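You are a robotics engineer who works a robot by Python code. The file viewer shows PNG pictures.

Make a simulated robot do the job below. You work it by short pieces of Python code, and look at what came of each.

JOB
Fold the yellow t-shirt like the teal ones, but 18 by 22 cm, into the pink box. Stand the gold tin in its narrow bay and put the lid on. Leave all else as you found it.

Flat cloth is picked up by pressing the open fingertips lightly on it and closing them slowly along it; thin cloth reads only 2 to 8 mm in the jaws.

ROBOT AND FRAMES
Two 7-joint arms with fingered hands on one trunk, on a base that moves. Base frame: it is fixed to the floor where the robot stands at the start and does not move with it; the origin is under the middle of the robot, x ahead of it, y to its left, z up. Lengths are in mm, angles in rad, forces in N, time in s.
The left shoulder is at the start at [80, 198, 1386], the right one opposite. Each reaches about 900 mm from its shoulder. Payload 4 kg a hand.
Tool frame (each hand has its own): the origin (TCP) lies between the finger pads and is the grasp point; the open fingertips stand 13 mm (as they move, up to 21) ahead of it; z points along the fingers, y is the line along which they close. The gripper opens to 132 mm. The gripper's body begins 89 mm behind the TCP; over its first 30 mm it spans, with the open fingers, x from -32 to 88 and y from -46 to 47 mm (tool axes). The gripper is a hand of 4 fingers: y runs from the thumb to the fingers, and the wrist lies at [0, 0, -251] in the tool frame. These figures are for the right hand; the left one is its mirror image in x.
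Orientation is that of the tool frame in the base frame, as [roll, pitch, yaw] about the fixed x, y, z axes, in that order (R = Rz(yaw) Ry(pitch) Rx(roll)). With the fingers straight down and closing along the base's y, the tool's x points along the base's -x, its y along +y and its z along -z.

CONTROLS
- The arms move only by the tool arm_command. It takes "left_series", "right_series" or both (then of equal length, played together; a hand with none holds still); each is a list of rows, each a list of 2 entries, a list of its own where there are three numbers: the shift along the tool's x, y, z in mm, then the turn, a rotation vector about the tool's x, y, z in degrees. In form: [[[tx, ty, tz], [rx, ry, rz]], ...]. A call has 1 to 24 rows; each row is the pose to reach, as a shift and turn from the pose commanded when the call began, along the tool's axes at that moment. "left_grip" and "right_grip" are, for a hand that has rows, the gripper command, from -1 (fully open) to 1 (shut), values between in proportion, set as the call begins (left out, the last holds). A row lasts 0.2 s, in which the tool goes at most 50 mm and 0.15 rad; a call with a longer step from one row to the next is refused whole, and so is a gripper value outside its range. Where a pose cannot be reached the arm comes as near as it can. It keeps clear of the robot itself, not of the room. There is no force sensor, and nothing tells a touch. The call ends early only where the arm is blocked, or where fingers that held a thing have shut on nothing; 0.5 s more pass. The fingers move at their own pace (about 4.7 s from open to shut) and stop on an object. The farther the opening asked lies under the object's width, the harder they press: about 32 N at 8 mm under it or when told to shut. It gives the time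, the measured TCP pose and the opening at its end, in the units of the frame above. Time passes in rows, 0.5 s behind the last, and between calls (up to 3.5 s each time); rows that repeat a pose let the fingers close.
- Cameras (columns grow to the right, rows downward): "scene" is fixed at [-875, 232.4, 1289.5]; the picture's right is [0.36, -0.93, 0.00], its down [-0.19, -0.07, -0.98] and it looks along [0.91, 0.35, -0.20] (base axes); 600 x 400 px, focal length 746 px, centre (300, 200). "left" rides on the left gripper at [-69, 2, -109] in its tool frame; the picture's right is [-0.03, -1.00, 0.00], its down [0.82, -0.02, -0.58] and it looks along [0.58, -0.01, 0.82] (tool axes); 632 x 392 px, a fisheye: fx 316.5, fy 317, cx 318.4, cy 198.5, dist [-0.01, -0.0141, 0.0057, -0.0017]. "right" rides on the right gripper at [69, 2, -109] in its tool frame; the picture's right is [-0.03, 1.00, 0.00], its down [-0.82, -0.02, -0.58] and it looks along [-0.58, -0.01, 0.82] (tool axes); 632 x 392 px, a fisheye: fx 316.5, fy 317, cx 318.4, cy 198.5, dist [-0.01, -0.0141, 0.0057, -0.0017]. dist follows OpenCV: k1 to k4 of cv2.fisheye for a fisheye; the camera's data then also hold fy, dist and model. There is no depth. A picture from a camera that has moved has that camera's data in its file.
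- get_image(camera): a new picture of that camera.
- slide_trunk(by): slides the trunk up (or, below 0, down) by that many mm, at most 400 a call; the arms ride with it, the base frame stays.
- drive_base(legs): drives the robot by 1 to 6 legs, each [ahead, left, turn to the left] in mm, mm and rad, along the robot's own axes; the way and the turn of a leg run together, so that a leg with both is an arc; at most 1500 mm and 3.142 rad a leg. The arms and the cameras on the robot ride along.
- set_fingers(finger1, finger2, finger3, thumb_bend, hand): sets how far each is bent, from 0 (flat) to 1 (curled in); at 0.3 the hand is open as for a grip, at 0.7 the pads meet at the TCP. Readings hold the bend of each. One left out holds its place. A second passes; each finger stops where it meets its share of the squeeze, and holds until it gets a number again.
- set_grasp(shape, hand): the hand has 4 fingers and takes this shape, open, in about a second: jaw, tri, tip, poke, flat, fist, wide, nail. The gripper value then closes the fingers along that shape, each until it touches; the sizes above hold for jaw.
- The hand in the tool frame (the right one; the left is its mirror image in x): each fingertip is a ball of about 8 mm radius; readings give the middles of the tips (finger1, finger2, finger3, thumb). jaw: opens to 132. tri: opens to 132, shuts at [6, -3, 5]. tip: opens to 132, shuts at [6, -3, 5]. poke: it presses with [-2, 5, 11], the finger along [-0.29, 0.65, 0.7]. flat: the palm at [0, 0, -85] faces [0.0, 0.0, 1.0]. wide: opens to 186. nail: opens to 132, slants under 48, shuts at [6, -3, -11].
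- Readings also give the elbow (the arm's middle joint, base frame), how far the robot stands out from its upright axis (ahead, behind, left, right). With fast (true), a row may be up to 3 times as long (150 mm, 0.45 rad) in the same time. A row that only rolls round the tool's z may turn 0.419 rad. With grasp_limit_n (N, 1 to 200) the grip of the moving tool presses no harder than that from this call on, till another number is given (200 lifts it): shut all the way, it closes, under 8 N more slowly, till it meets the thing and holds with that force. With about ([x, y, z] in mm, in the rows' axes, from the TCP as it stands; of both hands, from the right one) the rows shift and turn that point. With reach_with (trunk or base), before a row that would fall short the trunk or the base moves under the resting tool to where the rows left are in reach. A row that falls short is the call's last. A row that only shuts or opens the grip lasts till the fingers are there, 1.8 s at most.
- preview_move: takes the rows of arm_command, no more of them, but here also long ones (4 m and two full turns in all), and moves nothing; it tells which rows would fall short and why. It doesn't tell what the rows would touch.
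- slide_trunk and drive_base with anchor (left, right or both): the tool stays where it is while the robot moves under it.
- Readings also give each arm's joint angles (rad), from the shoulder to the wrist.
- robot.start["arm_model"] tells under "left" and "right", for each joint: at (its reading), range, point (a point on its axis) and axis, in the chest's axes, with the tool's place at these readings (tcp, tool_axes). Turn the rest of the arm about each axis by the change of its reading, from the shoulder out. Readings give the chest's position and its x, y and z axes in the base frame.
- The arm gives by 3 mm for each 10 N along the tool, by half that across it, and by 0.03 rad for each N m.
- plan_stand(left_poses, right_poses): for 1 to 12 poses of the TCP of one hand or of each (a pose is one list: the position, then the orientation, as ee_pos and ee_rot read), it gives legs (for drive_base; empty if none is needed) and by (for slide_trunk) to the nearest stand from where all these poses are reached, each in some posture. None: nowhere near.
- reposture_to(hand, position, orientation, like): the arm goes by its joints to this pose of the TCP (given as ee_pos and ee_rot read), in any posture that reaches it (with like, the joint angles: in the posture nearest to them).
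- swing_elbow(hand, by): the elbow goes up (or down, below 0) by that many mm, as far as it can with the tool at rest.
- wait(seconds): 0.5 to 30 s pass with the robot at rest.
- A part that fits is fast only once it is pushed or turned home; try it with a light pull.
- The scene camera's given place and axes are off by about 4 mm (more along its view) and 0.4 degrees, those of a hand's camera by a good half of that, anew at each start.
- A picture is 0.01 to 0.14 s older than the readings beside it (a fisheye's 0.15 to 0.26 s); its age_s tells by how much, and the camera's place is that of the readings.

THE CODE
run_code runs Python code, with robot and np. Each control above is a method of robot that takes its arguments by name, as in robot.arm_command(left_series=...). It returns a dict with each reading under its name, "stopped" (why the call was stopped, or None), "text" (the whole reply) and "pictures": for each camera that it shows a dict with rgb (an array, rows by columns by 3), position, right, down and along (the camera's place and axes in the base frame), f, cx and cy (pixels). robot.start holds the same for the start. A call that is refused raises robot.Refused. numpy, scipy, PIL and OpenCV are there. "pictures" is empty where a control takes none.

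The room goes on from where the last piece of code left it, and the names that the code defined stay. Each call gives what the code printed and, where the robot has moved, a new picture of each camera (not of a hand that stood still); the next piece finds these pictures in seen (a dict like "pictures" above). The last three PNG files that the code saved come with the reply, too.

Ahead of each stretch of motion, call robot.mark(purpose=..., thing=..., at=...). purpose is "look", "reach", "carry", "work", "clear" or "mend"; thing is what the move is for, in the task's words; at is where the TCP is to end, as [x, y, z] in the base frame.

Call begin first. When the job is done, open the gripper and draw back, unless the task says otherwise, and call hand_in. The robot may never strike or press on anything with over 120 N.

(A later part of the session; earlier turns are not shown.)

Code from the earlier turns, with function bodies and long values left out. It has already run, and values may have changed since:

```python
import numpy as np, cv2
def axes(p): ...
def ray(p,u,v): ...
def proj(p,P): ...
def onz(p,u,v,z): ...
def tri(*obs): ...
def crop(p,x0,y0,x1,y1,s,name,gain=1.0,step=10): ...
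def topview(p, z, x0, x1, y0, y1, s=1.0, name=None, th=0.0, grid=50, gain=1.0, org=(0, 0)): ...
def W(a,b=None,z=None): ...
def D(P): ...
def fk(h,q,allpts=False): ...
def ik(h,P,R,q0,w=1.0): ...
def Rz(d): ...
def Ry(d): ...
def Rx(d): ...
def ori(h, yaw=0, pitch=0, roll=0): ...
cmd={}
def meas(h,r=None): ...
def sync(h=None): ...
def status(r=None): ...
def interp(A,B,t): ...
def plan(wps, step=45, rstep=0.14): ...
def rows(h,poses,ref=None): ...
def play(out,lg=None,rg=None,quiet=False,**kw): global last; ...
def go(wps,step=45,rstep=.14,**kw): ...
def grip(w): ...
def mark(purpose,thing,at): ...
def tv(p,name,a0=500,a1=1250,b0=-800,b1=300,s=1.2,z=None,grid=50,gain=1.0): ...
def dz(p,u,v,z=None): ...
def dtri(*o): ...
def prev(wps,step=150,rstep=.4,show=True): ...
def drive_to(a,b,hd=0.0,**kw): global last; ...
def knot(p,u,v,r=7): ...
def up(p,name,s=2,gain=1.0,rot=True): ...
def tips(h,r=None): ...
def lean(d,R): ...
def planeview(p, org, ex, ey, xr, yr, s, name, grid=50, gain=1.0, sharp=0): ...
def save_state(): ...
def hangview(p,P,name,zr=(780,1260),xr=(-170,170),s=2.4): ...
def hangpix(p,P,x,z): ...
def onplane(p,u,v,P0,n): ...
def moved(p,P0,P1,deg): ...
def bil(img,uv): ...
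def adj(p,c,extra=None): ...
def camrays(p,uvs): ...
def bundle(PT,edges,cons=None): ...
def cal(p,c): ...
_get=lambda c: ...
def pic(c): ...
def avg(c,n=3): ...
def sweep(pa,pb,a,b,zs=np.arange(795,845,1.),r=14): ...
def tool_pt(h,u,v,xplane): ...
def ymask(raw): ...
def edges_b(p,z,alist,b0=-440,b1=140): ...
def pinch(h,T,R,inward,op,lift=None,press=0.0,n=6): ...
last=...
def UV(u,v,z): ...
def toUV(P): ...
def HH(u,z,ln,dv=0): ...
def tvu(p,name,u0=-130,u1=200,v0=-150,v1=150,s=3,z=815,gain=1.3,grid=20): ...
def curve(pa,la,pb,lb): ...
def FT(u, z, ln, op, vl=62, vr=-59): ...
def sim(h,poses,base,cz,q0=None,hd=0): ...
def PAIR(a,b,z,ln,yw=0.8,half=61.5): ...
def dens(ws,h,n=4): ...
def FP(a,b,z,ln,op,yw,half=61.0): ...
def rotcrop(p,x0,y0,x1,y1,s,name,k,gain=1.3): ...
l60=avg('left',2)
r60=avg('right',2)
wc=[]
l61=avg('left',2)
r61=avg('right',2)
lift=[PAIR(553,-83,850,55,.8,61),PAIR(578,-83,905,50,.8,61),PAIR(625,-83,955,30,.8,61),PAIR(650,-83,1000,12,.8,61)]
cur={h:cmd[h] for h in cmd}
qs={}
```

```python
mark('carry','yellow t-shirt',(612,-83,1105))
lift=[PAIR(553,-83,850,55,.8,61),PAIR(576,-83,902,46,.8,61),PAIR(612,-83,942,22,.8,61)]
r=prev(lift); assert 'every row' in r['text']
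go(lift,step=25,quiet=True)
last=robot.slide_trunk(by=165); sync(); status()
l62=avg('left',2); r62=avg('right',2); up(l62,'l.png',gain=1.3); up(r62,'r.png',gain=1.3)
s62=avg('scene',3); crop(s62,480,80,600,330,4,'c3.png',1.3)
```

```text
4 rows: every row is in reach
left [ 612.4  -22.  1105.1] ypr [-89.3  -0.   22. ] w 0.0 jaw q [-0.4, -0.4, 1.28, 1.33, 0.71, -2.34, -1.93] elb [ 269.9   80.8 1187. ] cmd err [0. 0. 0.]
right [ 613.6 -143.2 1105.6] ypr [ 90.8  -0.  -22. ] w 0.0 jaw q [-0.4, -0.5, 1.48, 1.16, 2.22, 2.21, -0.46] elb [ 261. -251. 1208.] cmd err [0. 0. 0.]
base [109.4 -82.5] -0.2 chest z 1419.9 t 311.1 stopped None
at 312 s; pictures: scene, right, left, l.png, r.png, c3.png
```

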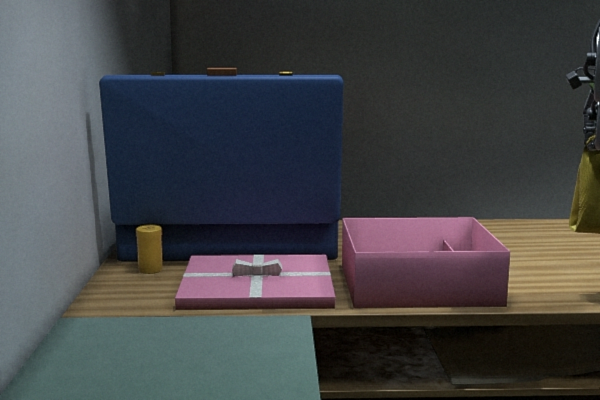

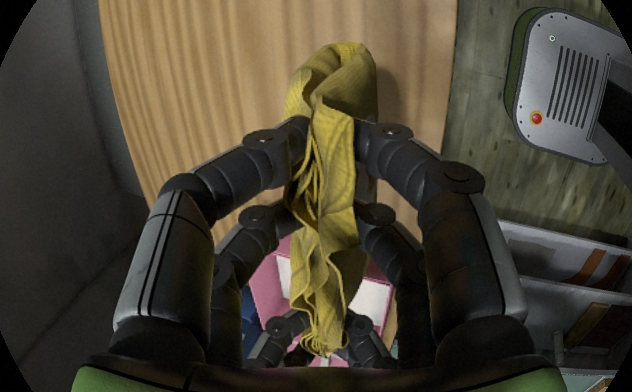

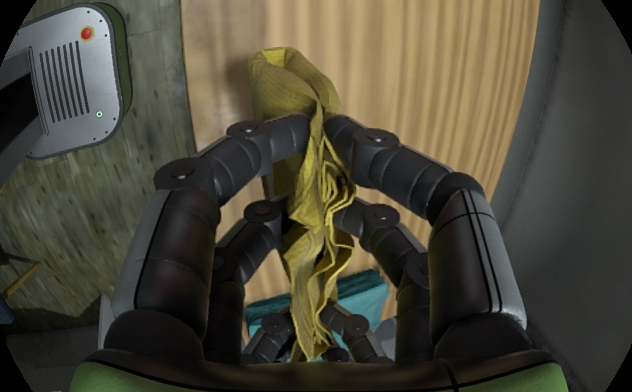

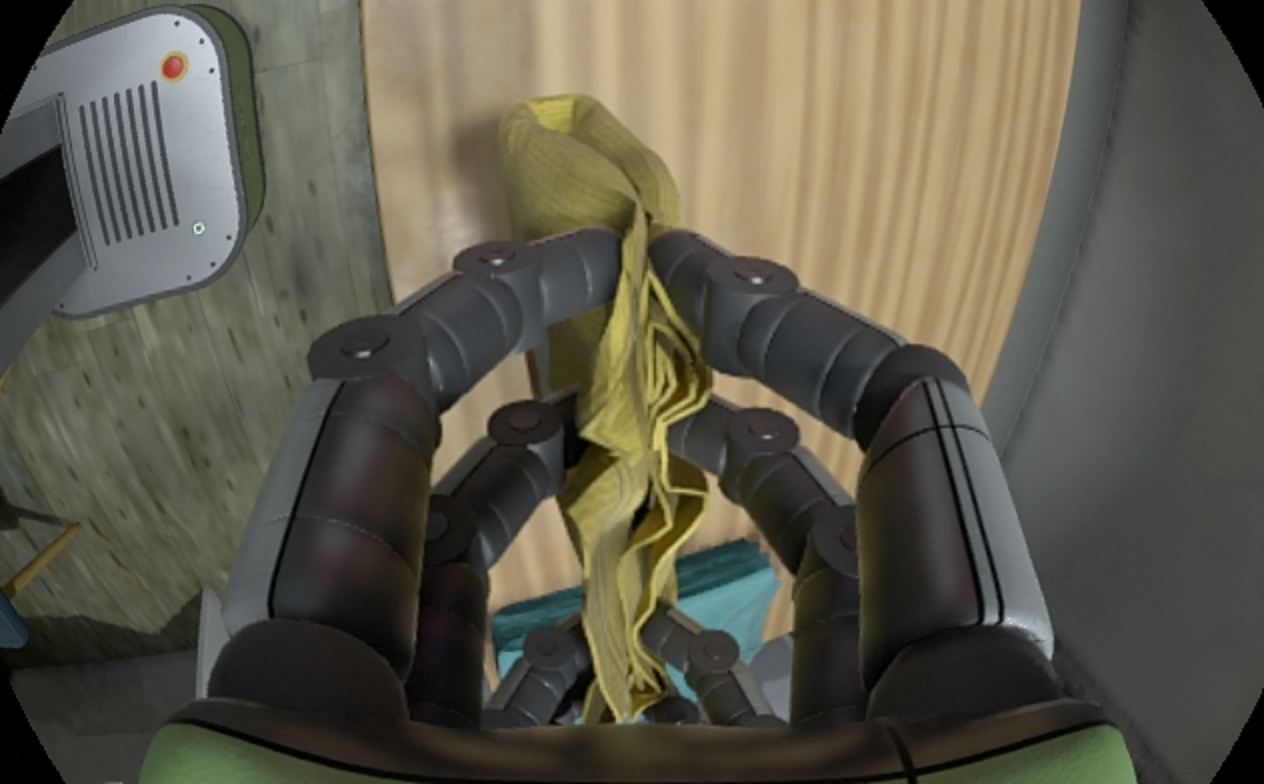

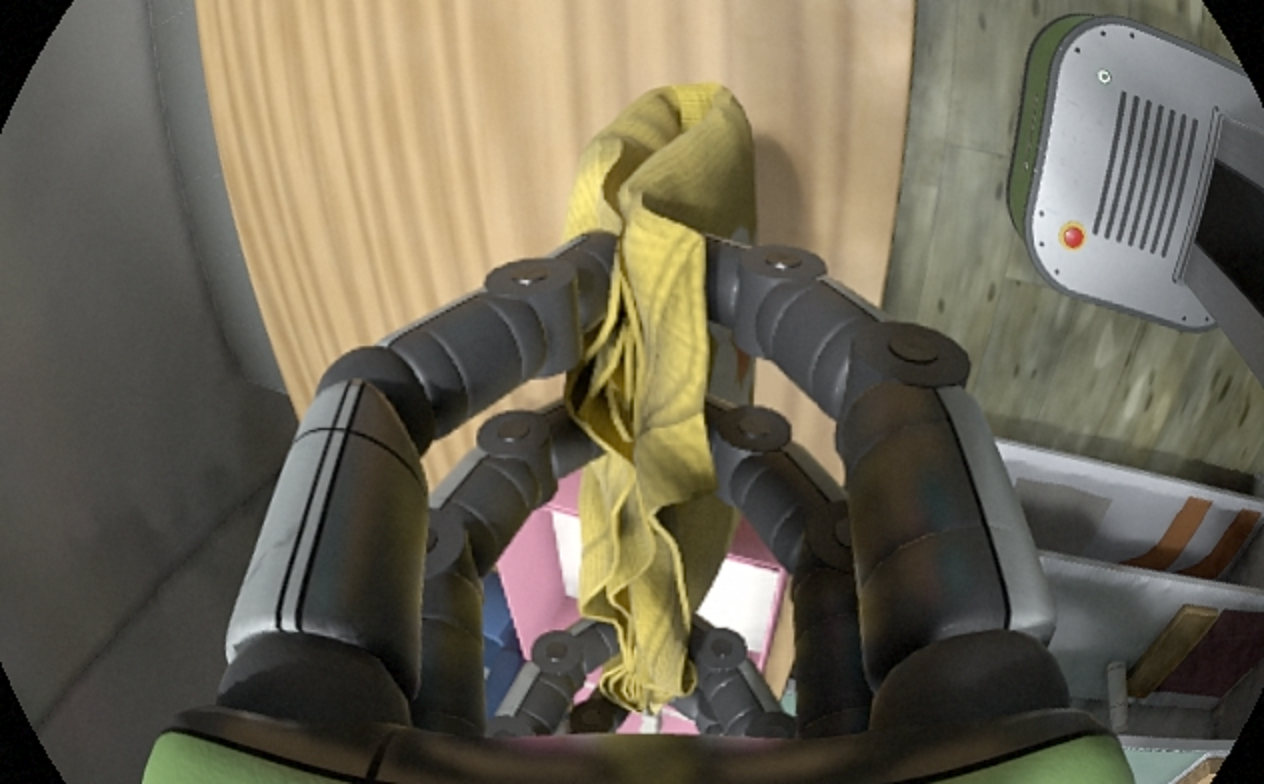

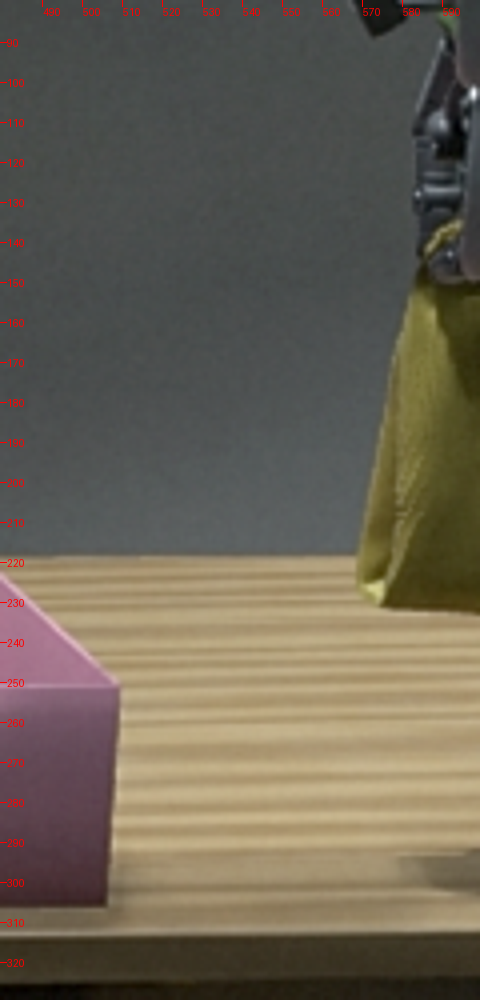

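```python
print(dtri((s62,572,229),(l62,281,52)))
zb=onplane(s62,575,231,(610,0,0),(1,0,0)); print(zb.round())
for px in [(311,316),(315,360),(319,399)]: print(dz(s62,*px,805).round())
assert zb[2]>925
mark('carry','yellow t-shirt',(693,220,1105))
drive_to(188,220,0.0)
l63=avg('left',3); r63=avg('right',3); s63=avg('scene',3); up(l63,'l.png',gain=1.3); up(r63,'r.png',gain=1.3); up(s63,'s.png',gain=1.3)
```

```text
(array([645.7,   3.6, 932.4]), [0.2, 0.2])
[610.  12. 938.]
[528. 504. 805.]
[344. 504. 805.]
[218. 503. 805.]
left [ 691.3  284.1 1105.7] ypr [-89.3  -0.   22. ] w 0.0 jaw q [-0.4, -0.4, 1.29, 1.33, 0.71, -2.35, -1.93] elb [ 348.8  385.4 1187. ] cmd err [0. 0. 0.]
right [ 693.   163.1 1106. ] ypr [ 90.9  -0.1 -21.9] w 0.0 jaw q [-0.4, -0.5, 1.48, 1.16, 2.22, 2.21, -0.46] elb [ 339.8   53.6 1208. ] cmd err [0. 0. 0.]
base [188.1 223.9] 0.1 chest z 1420.0 t 314.6 stopped None
at 315 s; pictures: scene, right, left, l.png, r.png, s.png
```

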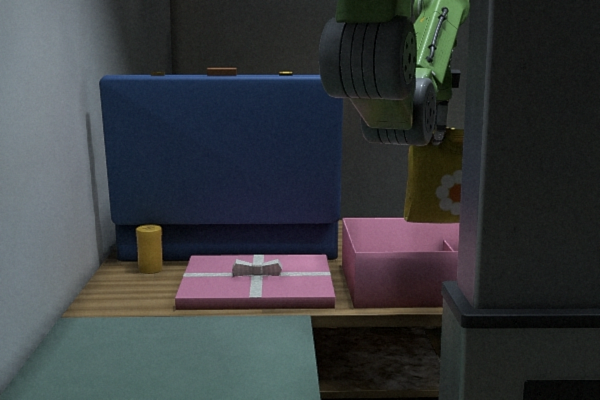

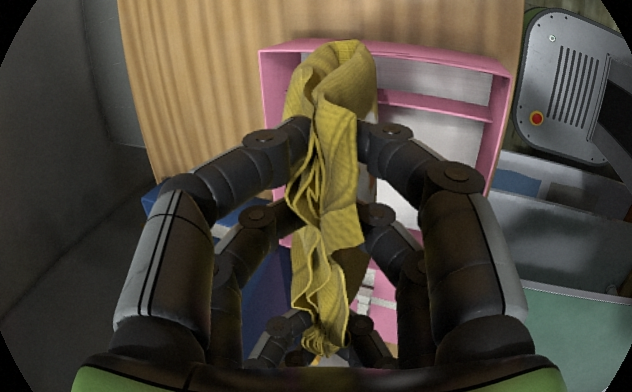

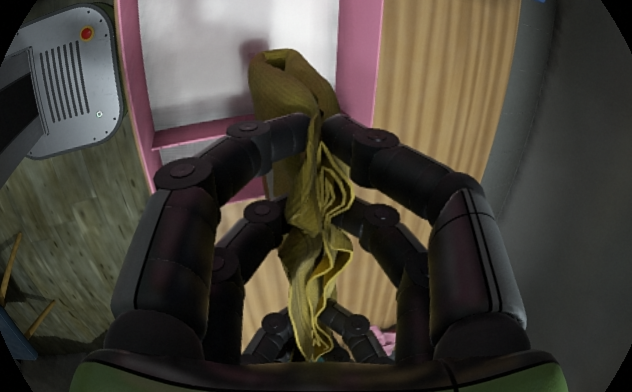

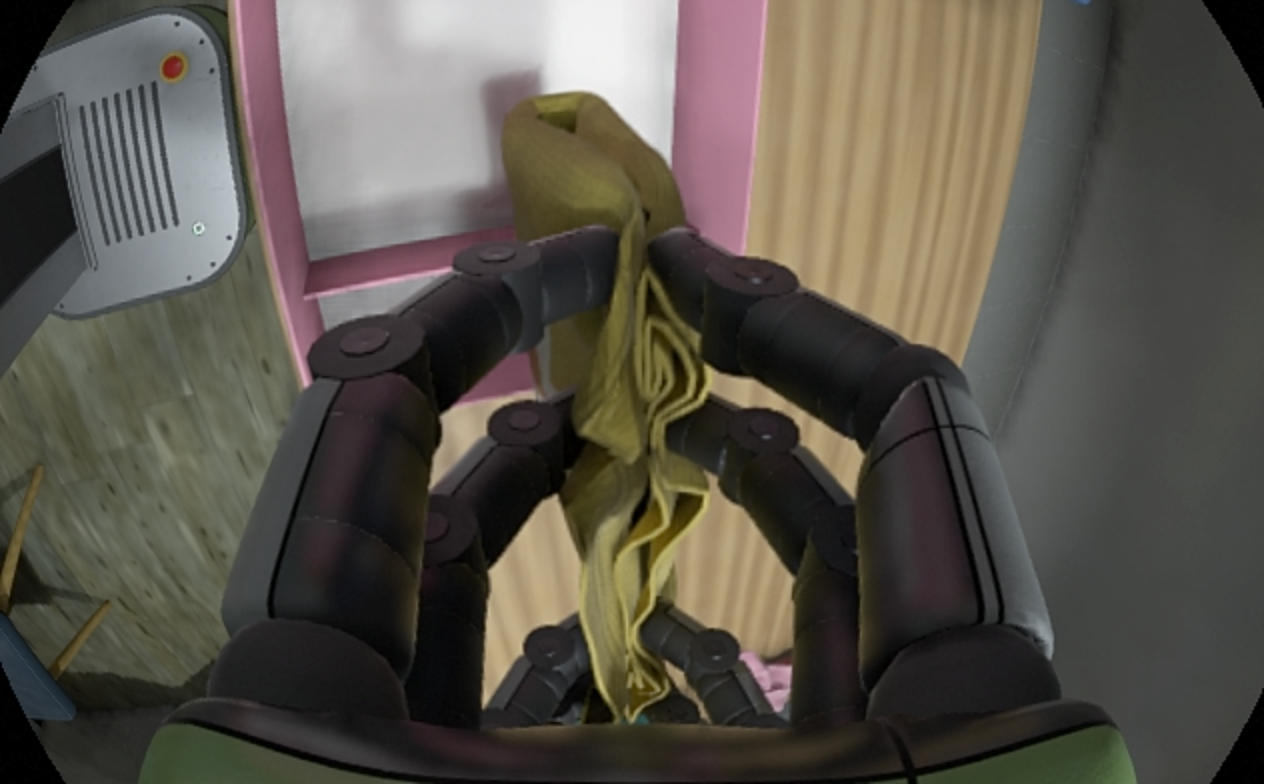

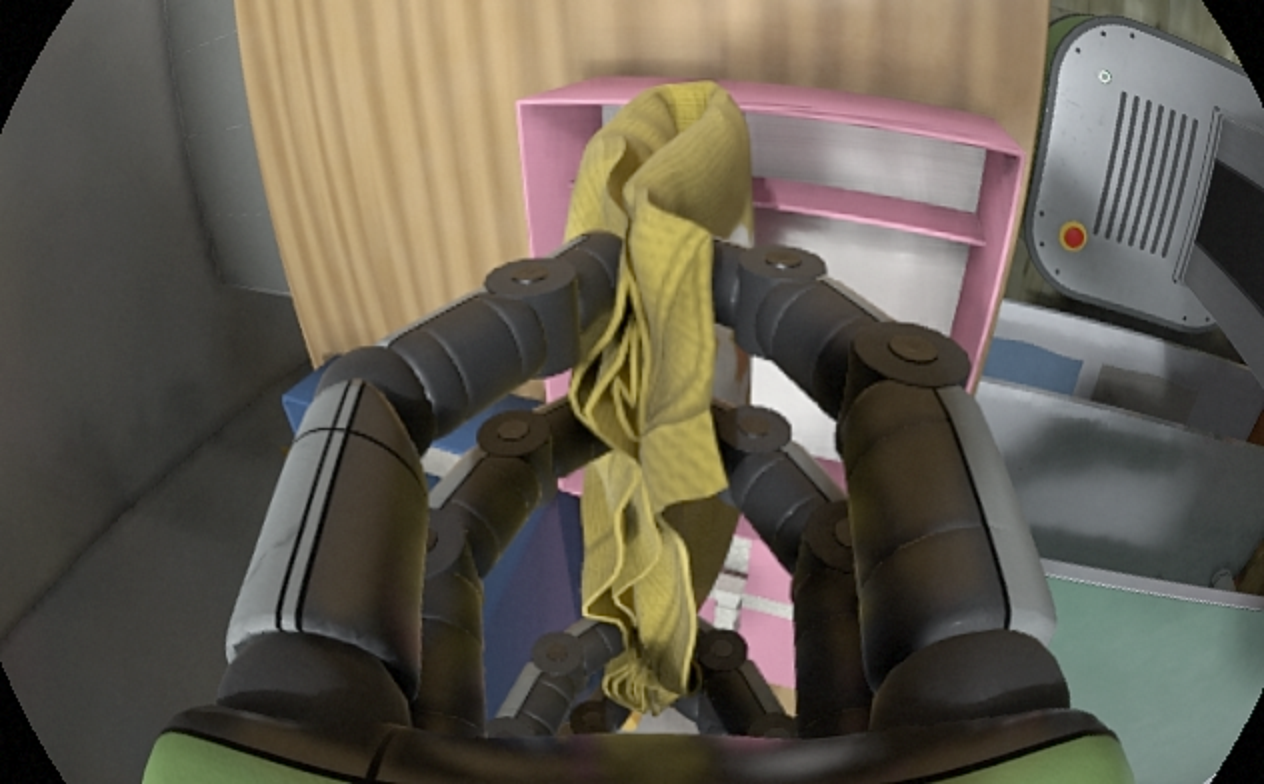

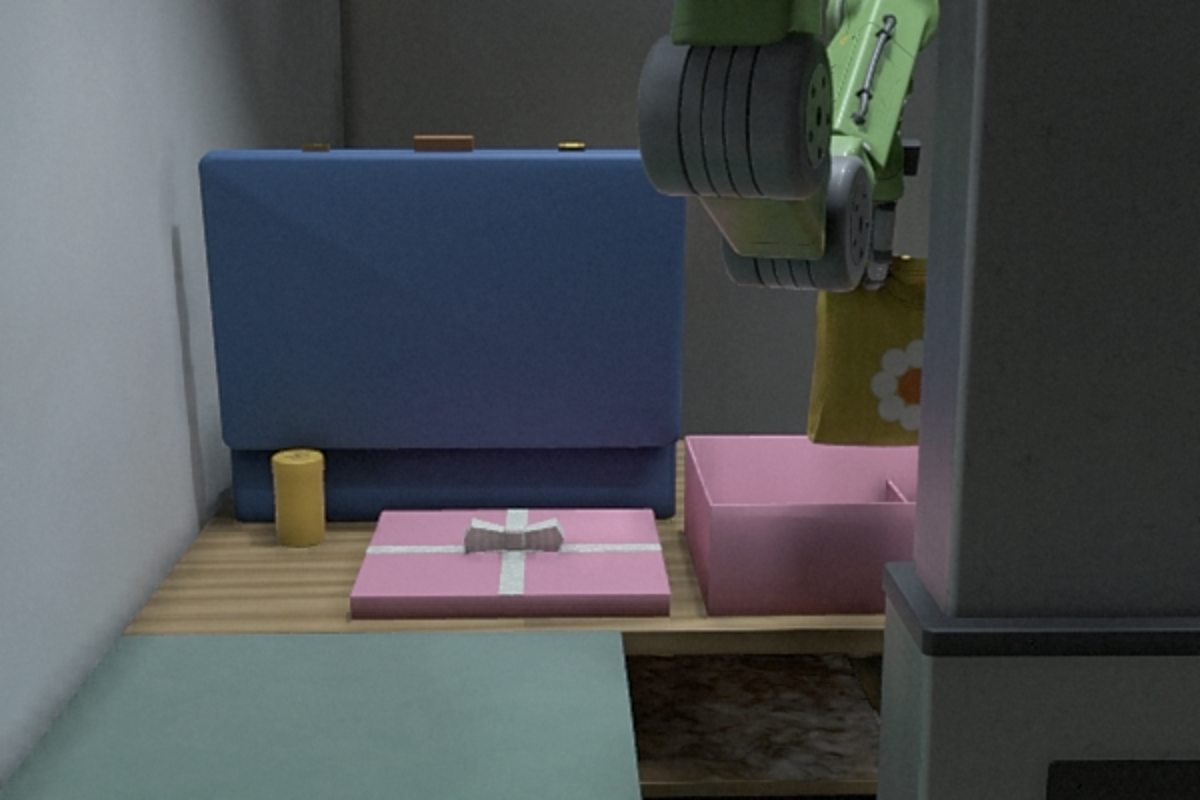

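```python
print('div top near',dtri((l63,152,149),(r63,492,122)))
print('div top far',dtri((s63,443,239.5),(r63,284,91)))
for nm,p,px,z in [('floor div near (big side)',l63,(154,131),801),('floor div near (narrow side)',r63,(488,106),801),('floor NR',r63,(492,75),801),('rim NR',r63,(510,76),907.7),('rim FR',r63,(259,51),907.7),('rim FL',r63,(279,244),907.7)]:
    print(nm,dz(p,*px,z).round(1))
print('pkg L',dtri((s63,408,220),(l63,281,47)), dz(l63,281,46,935).round(),'pkg R',dz(r63,347,41,935).round())
for px in [(252,70),(298,47),(325,80)]: print(px,dz(l63,*px,950).round())
for px in [(375,60),(335,42),(290,85)]: print(px,dz(r63,*px,950).round())
tv(l63,'tl.png',540,900,100,460,2.5,z=801,grid=20,gain=1.2); tv(r63,'tr.png',540,900,100,460,2.5,z=907.7,grid=20,gain=1.2)
```

```text
div top near (array([586.3, 203.9, 860.5]), [0.4, 0.4])
div top far (array([841.9, 206.8, 857.7]), [0.8, 0.8])
floor div near (big side) [584.3 203.4 801. ]
floor div near (narrow side) [584.6 202.8 801. ]
floor NR [586.5 161.4 801. ]
rim NR [585.9 140.4 907.7]
rim FR [842.8 144.5 907.7]
rim FL [841.7 427.4 907.7]
pkg L (array([724. , 309.2, 931.3]), [4.3, 4.3]) [723. 315. 935.] pkg R [735. 128. 935.]
(252, 70) [695. 298. 950.]
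(298, 47) [734. 316. 950.]
(325, 80) [760. 284. 950.]
(375, 60) [706. 140. 950.]
(335, 42) [740. 127. 950.]
(290, 85) [784. 170. 950.]
at 315 s; pictures: tl.png, tr.png
```

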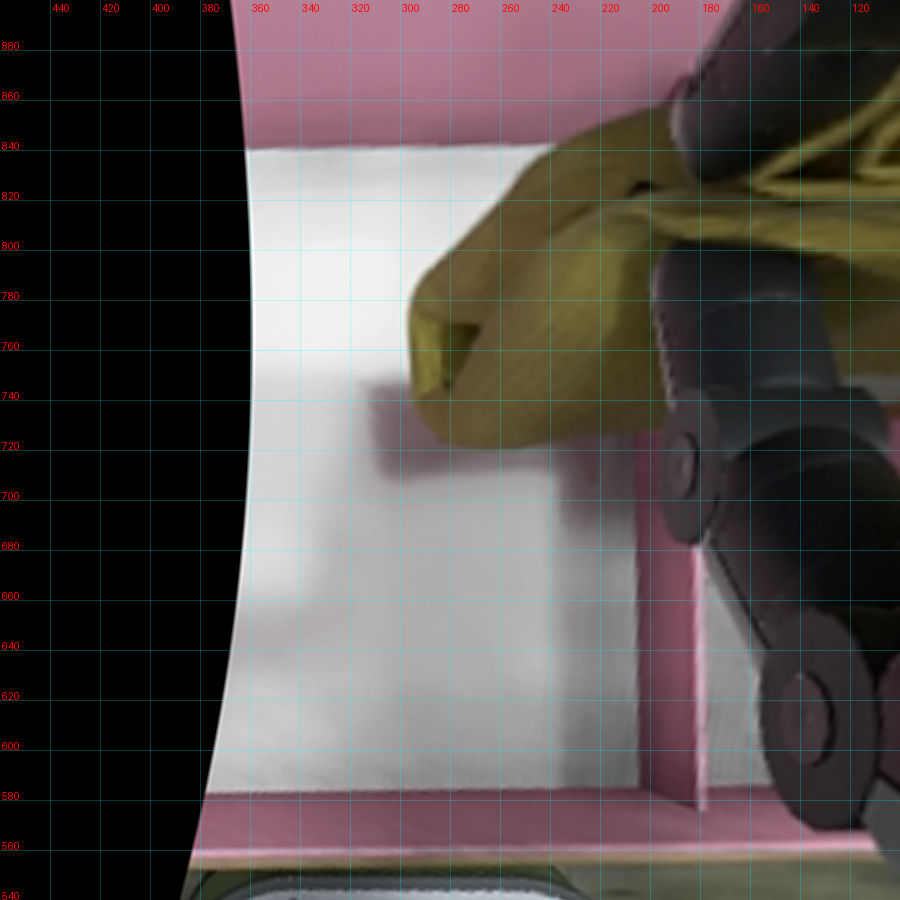

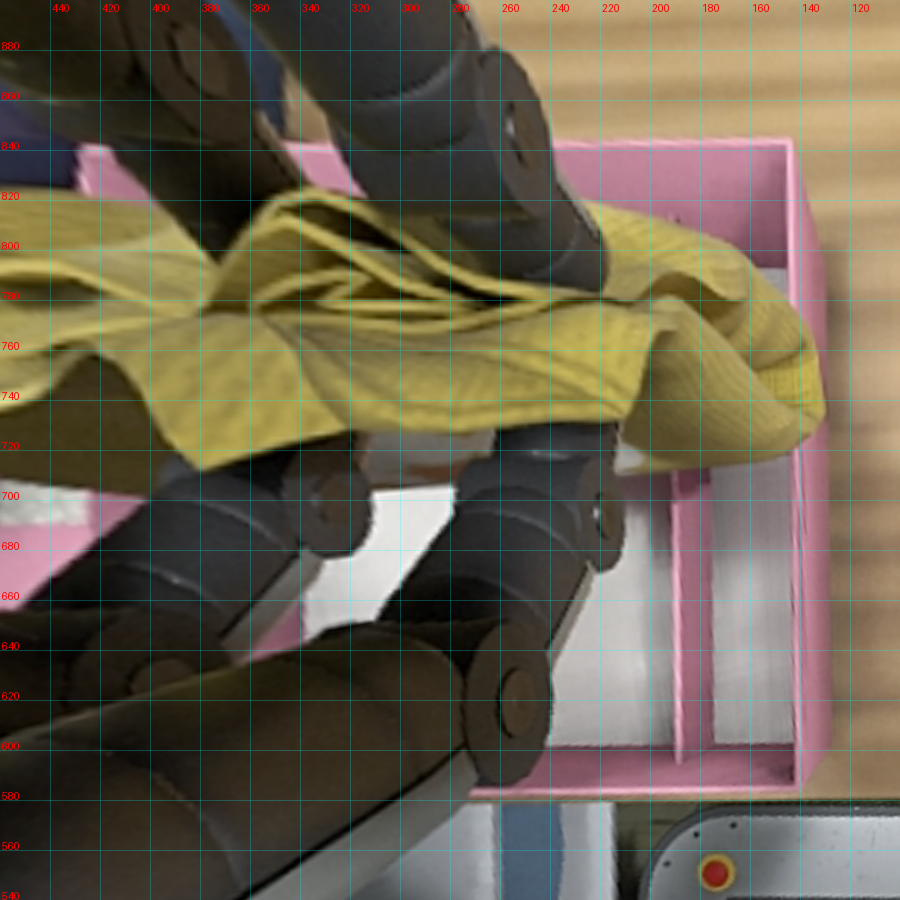

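```python
for a0,ln in [(598,8),(592,13),(586,18)]:
    prev([PAIR(660,300,1105,20,.9,60.5),PAIR(a0,315,1095,ln,.9,60.5)])
lay=[PAIR(592,315,975,13,.9,60.5),PAIR(645,316,968,0,.9,60.5),PAIR(700,316.5,945,-10,.9,60.5),PAIR(742,317,900,-12,.9,60.5),PAIR(767,317,850,-10,.9,60.5),PAIR(785,317,900,3,.9,60.5)]
for cz in (1300,):
  for h in('left','right'):
    o,q=sim(h,[lay[0][h]]*4+dens(lay,h),(188.1,223.9),cz)
    for x in o[3::4]: print('  ',h,x)
```

```text
2 rows: every row is in reach
2 rows: every row is in reach
2 rows: every row is in reach
   left ([591.0, 375.0, 975.0], np.float64(0.0), [-0.17, -0.86, 1.48, 1.55, 0.98, -2.55, -1.95], 0.17, [267.0, 421.0, 1076.0])
   left ([644.0, 376.0, 968.0], np.float64(0.0), [-0.12, -0.49, 1.65, 0.86, 1.18, -2.73, -1.83], 0.01, [356.0, 410.0, 1118.0])
   left ([699.0, 377.0, 945.0], np.float64(0.0), [-0.09, 0.02, 1.38, 0.46, 1.23, -2.76, -1.82], 0.1, [441.0, 405.0, 1140.0])
   left ([741.0, 377.0, 900.0], np.float64(0.0), [-0.08, 0.31, 0.95, 0.5, 1.08, -2.59, -1.98], 0.27, [488.0, 403.0, 1123.0])
   left ([766.0, 377.0, 850.0], np.float64(0.0), [-0.08, 0.44, 0.65, 0.58, 0.89, -2.34, -2.18], 0.52, [504.0, 402.0, 1103.0])
   left ([784.0, 377.0, 900.0], np.float64(0.0), [-0.09, 0.24, 0.83, 0.82, 0.86, -2.33, -2.18], 0.53, [471.0, 403.0, 1089.0])
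   right ([593.0, 255.0, 975.0], np.float64(0.0), [-0.7, -0.58, 1.59, 1.07, 2.04, 2.45, -0.32], 0.07, [320.0, 70.0, 1101.0])
   right ([646.0, 256.0, 968.0], np.float64(0.0), [-0.55, -0.14, 1.5, 0.61, 2.08, 2.59, -0.53], 0.16, [394.0, 102.0, 1134.0])
   right ([701.0, 256.0, 945.0], np.float64(0.0), [-0.45, 0.33, 1.12, 0.35, 2.18, 2.57, -0.58], 0.29, [470.0, 124.0, 1157.0])
   right ([743.0, 257.0, 900.0], np.float64(0.0), [-0.41, 0.62, 0.68, 0.35, 2.35, 2.35, -0.46], 0.32, [514.0, 134.0, 1155.0])
   right ([768.0, 257.0, 850.0], np.float64(0.0), [-0.4, 0.8, 0.35, 0.37, 2.5, 2.08, -0.31], 0.33, [533.0, 138.0, 1149.0])
   right ([786.0, 257.0, 900.0], np.float64(0.0), [-0.43, 0.5, 0.68, 0.59, 2.37, 2.15, -0.34], 0.49, [494.0, 129.0, 1123.0])
at 315 s; pictures: scene
```

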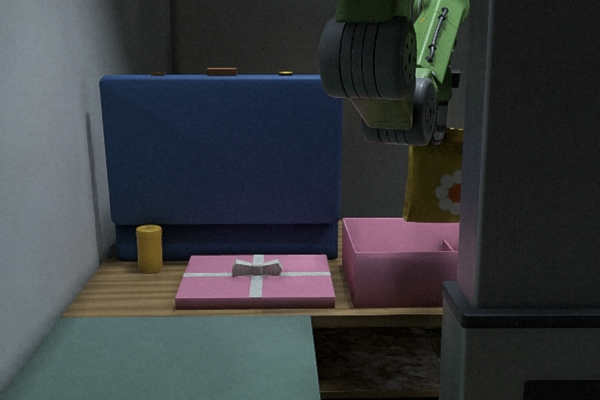

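```python
mark('carry','yellow t-shirt',(767,317,850))
w=[PAIR(655,300,1105,18,.9,60.5),PAIR(605,315,1100,11,.9,60.5)]
r=prev(w); assert 'every row' in r['text']
go(w,step=25)
l64=avg('left',3); r64=avg('right',3); s64=avg('scene',3); up(l64,'l.png',gain=1.3); up(r64,'r.png',gain=1.3); crop(s64,320,100,480,320,4,'s.png',1.4)
```

```text
2 rows: every row is in reach
left [ 601.9  374.8 1101.4] ypr [-89.    0.1  11.3] w 0.0 jaw q [-0.16, -0.83, 1.55, 1.45, 1.02, -2.6, -1.92] elb [ 282.6  416.5 1207. ] cmd err [-2.1 -0.7  1.4]
right [ 604.9  252.9 1101.6] ypr [ 90.8   0.2 -11.4] w 0.0 jaw q [-0.67, -0.46, 1.48, 1.11, 1.96, 2.59, -0.46] elb [ 336.9   78.5 1216. ] cmd err [-1.1 -1.6  1.6]
base [188.1 223.9] 0.1 chest z 1423.0 t 317.8 stopped None
at 318 s; pictures: scene, right, left, l.png, r.png, s.png
```

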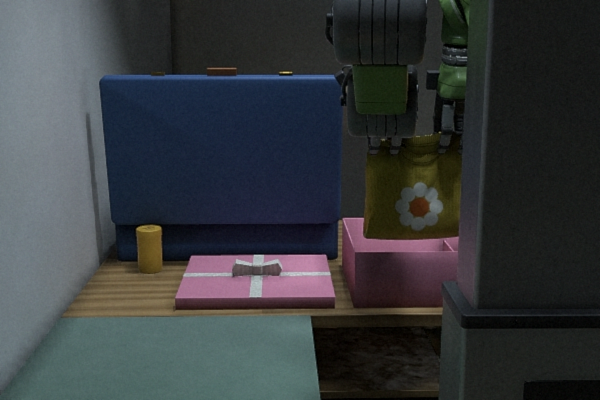

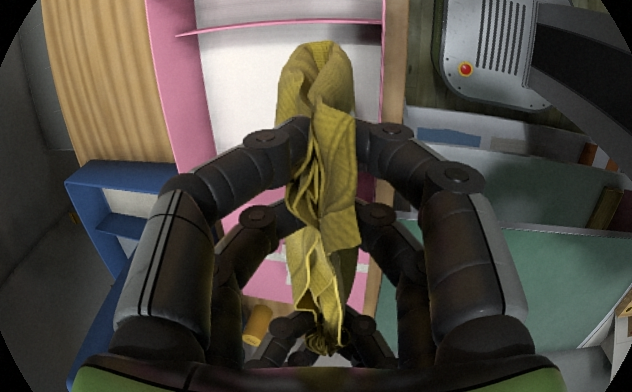

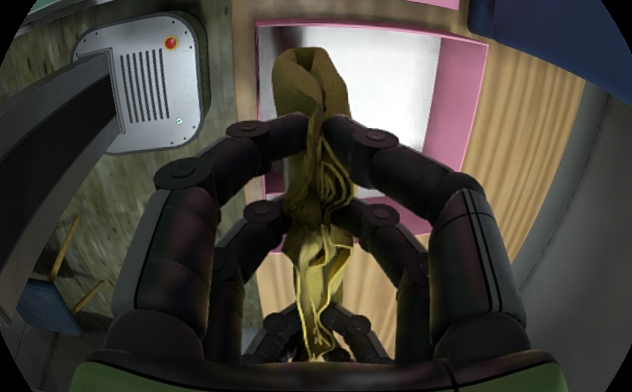

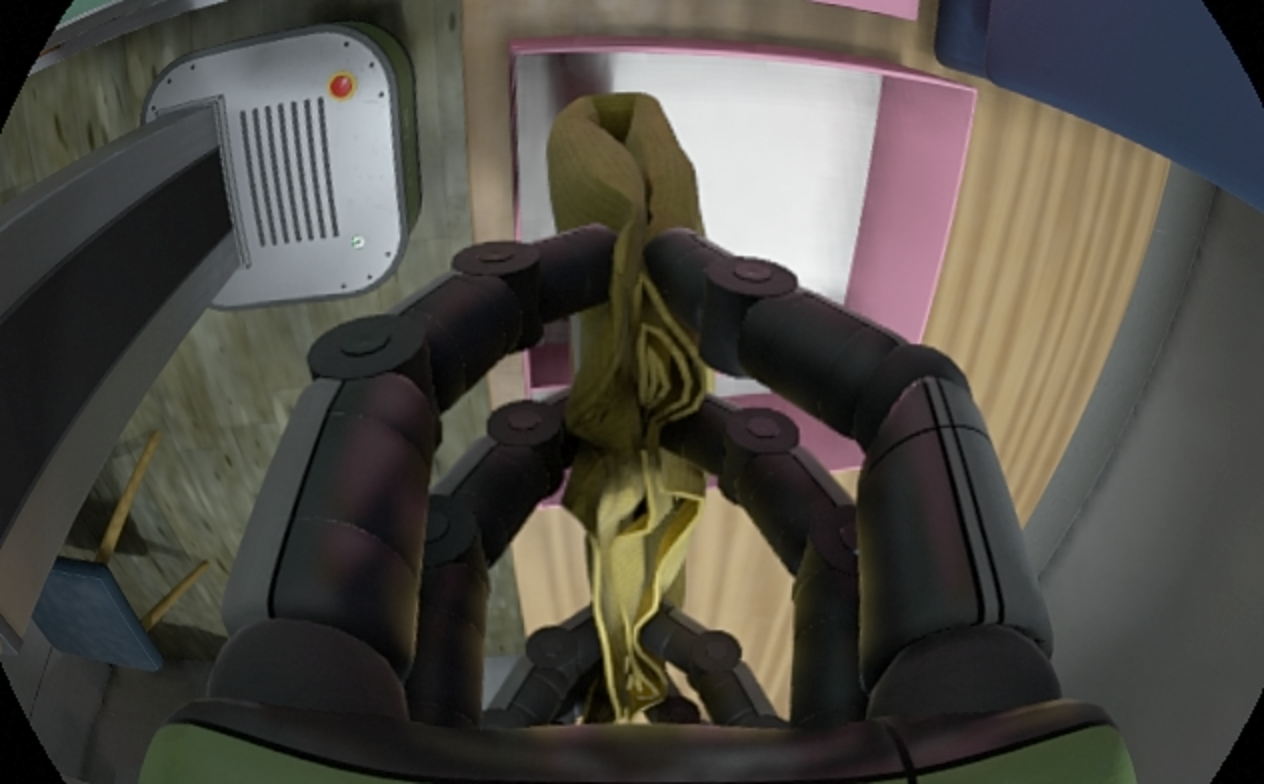

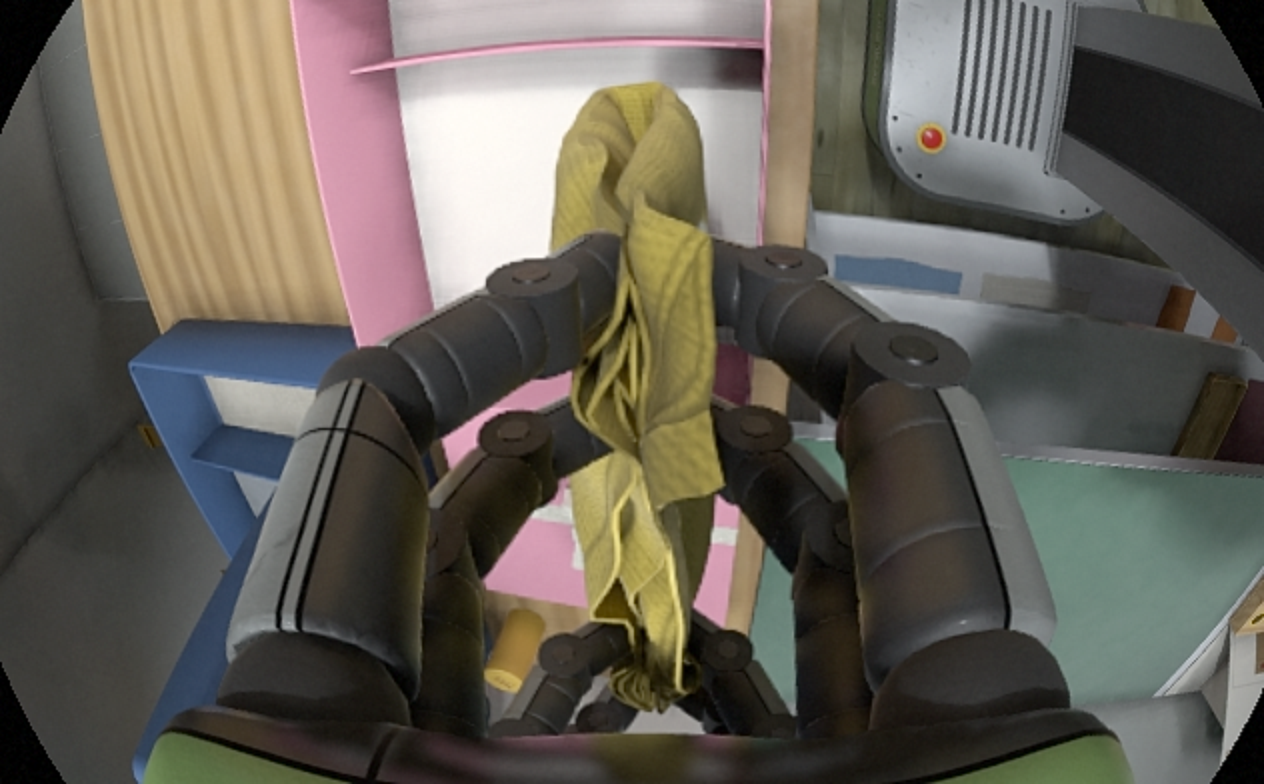

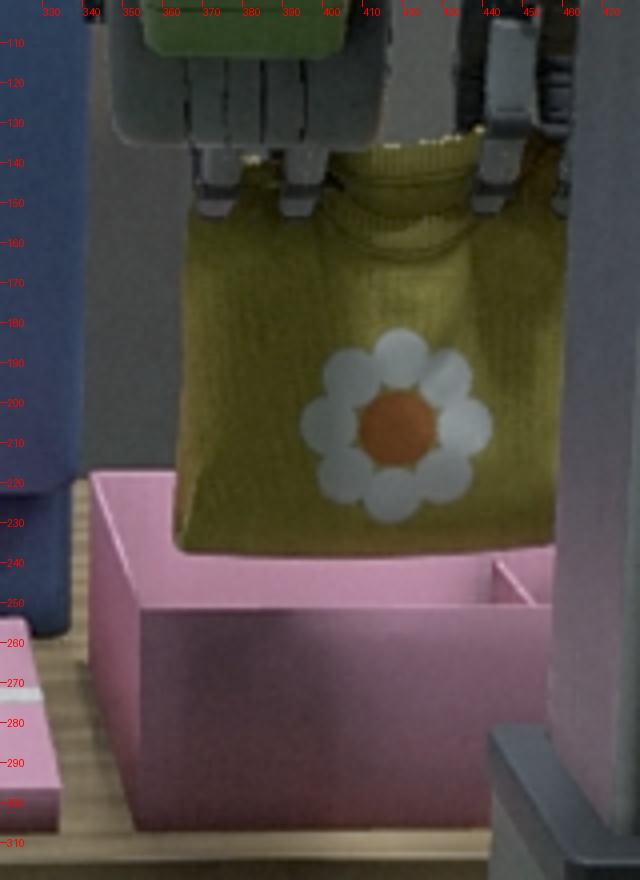

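```python
print(dtri((s64,364,236.5),(l64,305,47)), dz(r64,317,42,930).round())
for px in [(274,70),(295,48),(322,47),(347,85)]: print('L',px,dz(l64,*px,945).round())
for px in [(351,75),(332,42),(302,45),(278,85)]: print('R',px,dz(r64,*px,945).round())
last=robot.slide_trunk(by=-120); sync(); status()
l65=avg('left',2); r65=avg('right',2); up(l65,'l.png',gain=1.3); up(r65,'r.png',gain=1.3)
```

```text
(array([623.4, 403.6, 925.1]), [0.7, 0.7]) [641. 220. 930.]
L (274, 70) [595. 388. 945.]
L (295, 48) [612. 406. 945.]
L (322, 47) [634. 407. 945.]
L (347, 85) [659. 373. 945.]
R (351, 75) [609. 246. 945.]
R (332, 42) [625. 218. 945.]
R (302, 45) [650. 221. 945.]
R (278, 85) [673. 257. 945.]
left [601.9 373.9 981.5] ypr [-89.    0.1  11.3] w 0.0 jaw q [-0.16, -0.82, 1.53, 1.46, 1.04, -2.62, -1.9] elb [ 283.9  417.  1085. ] cmd err [0. 0. 0.]
right [604.1 252.7 982.3] ypr [ 90.8   0.1 -11.2] w 0.0 jaw q [-0.67, -0.46, 1.49, 1.1, 1.95, 2.6, -0.46] elb [ 336.9   78.5 1097. ] cmd err [0. 0. 0.]
base [188.1 223.9] 0.1 chest z 1302.6 t 320.4 stopped None
at 321 s; pictures: scene, right, left, l.png, r.png
```

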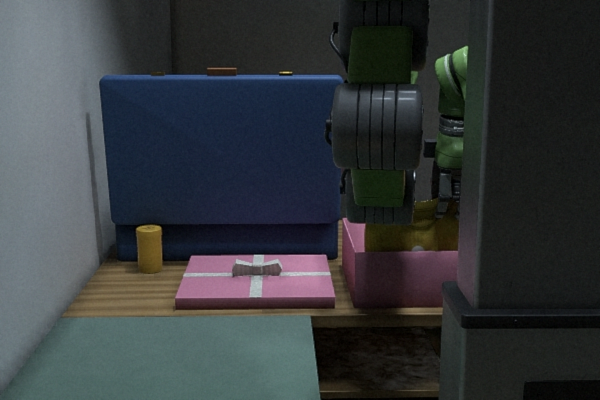

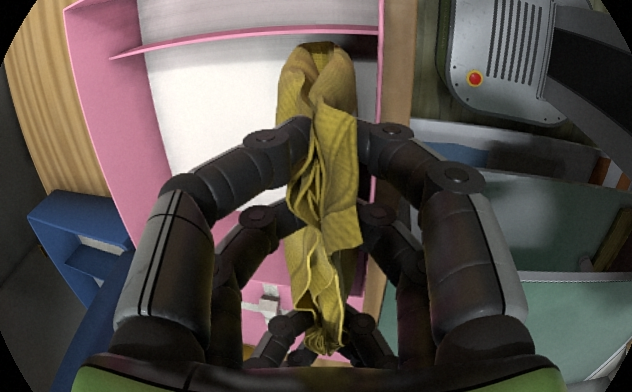

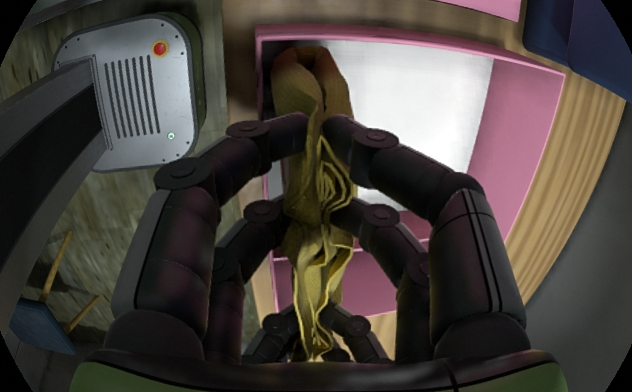

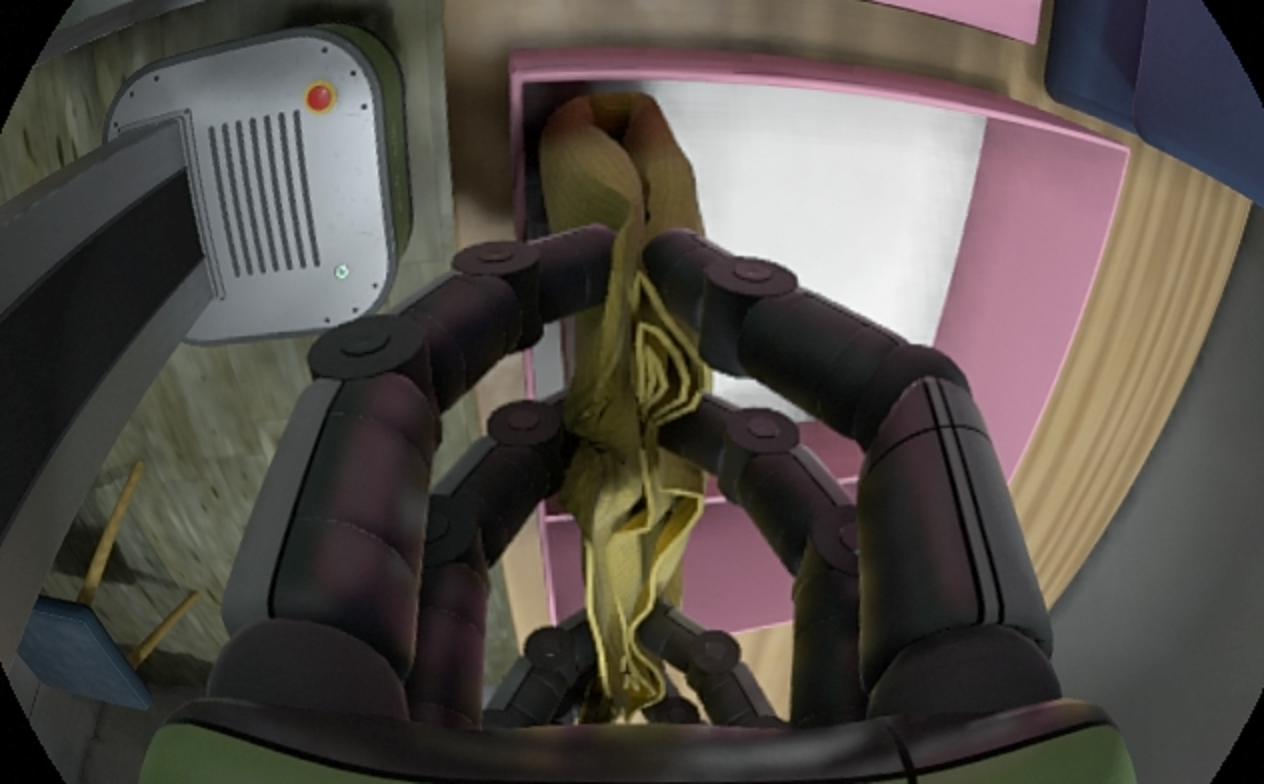

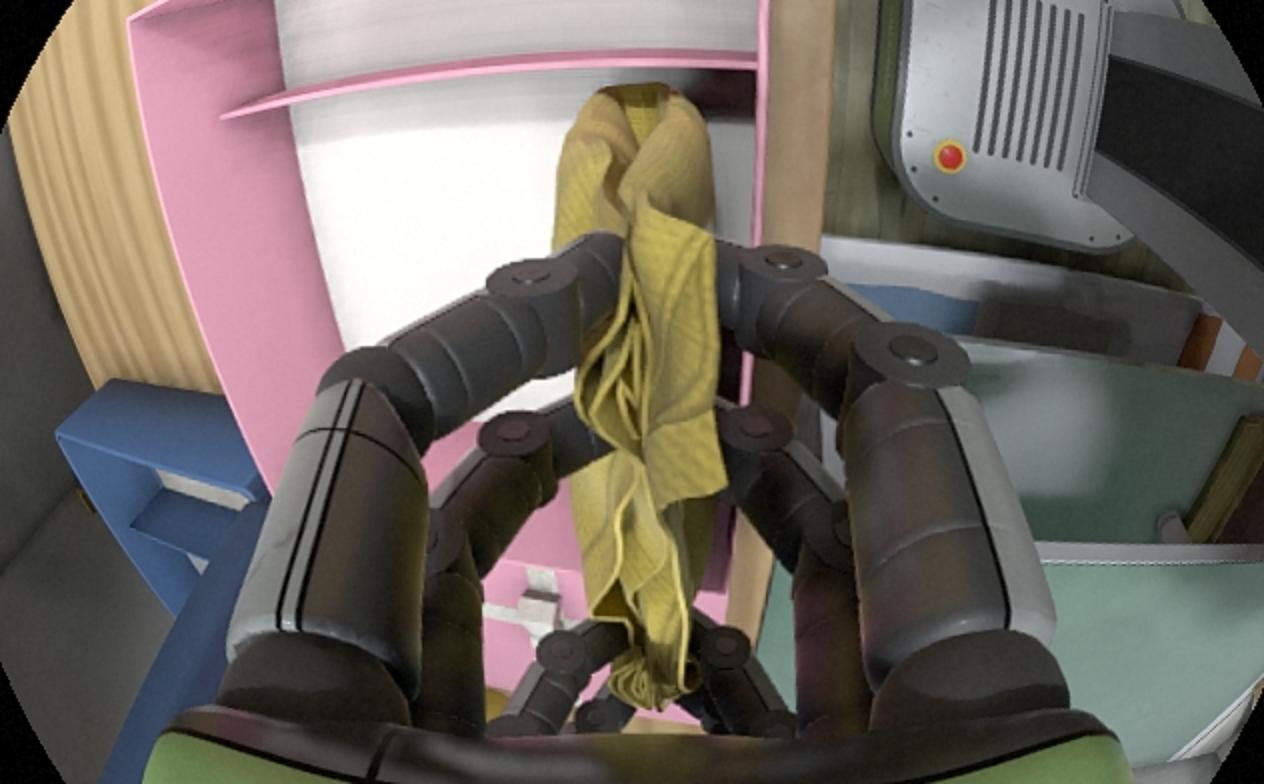

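```python
def PB(a,z,ln,b=None): return PAIR(a,(314.5+(a-600)*.016) if b is None else b,z,ln,.9,60.5)
lay=[PB(648,972,0),PB(698,950,-10),PB(740,910,-14),PB(762,870,-12)]
r=prev(lay+[PB(768,850,-10)]); assert 'every row' in r['text']
go(lay,step=20)
l66=avg('left',2); r66=avg('right',2); up(l66,'l.png',gain=1.4); up(r66,'r.png',gain=1.4)
```

```text
5 rows: every row is in reach
left [760.4 378.5 868.6] ypr [-89.3  -0.  -12.4] w 0.0 jaw q [-0.07, 0.4, 0.82, 0.44, 0.94, -2.41, -2.13] elb [ 504.1  401.4 1122. ] cmd err [-0.7  0.9 -1.4]
right [763.5 257.2 869.3] ypr [91.  -0.1 12.4] w 0.0 jaw q [-0.41, 0.79, 0.4, 0.38, 2.44, 2.21, -0.39] elb [ 533.2  137.2 1152. ] cmd err [ 0.6  0.6 -0.7]
base [188.1 223.9] 0.1 chest z 1299.4 t 323.7 stopped None
at 324 s; pictures: scene, right, left, l.png, r.png
```

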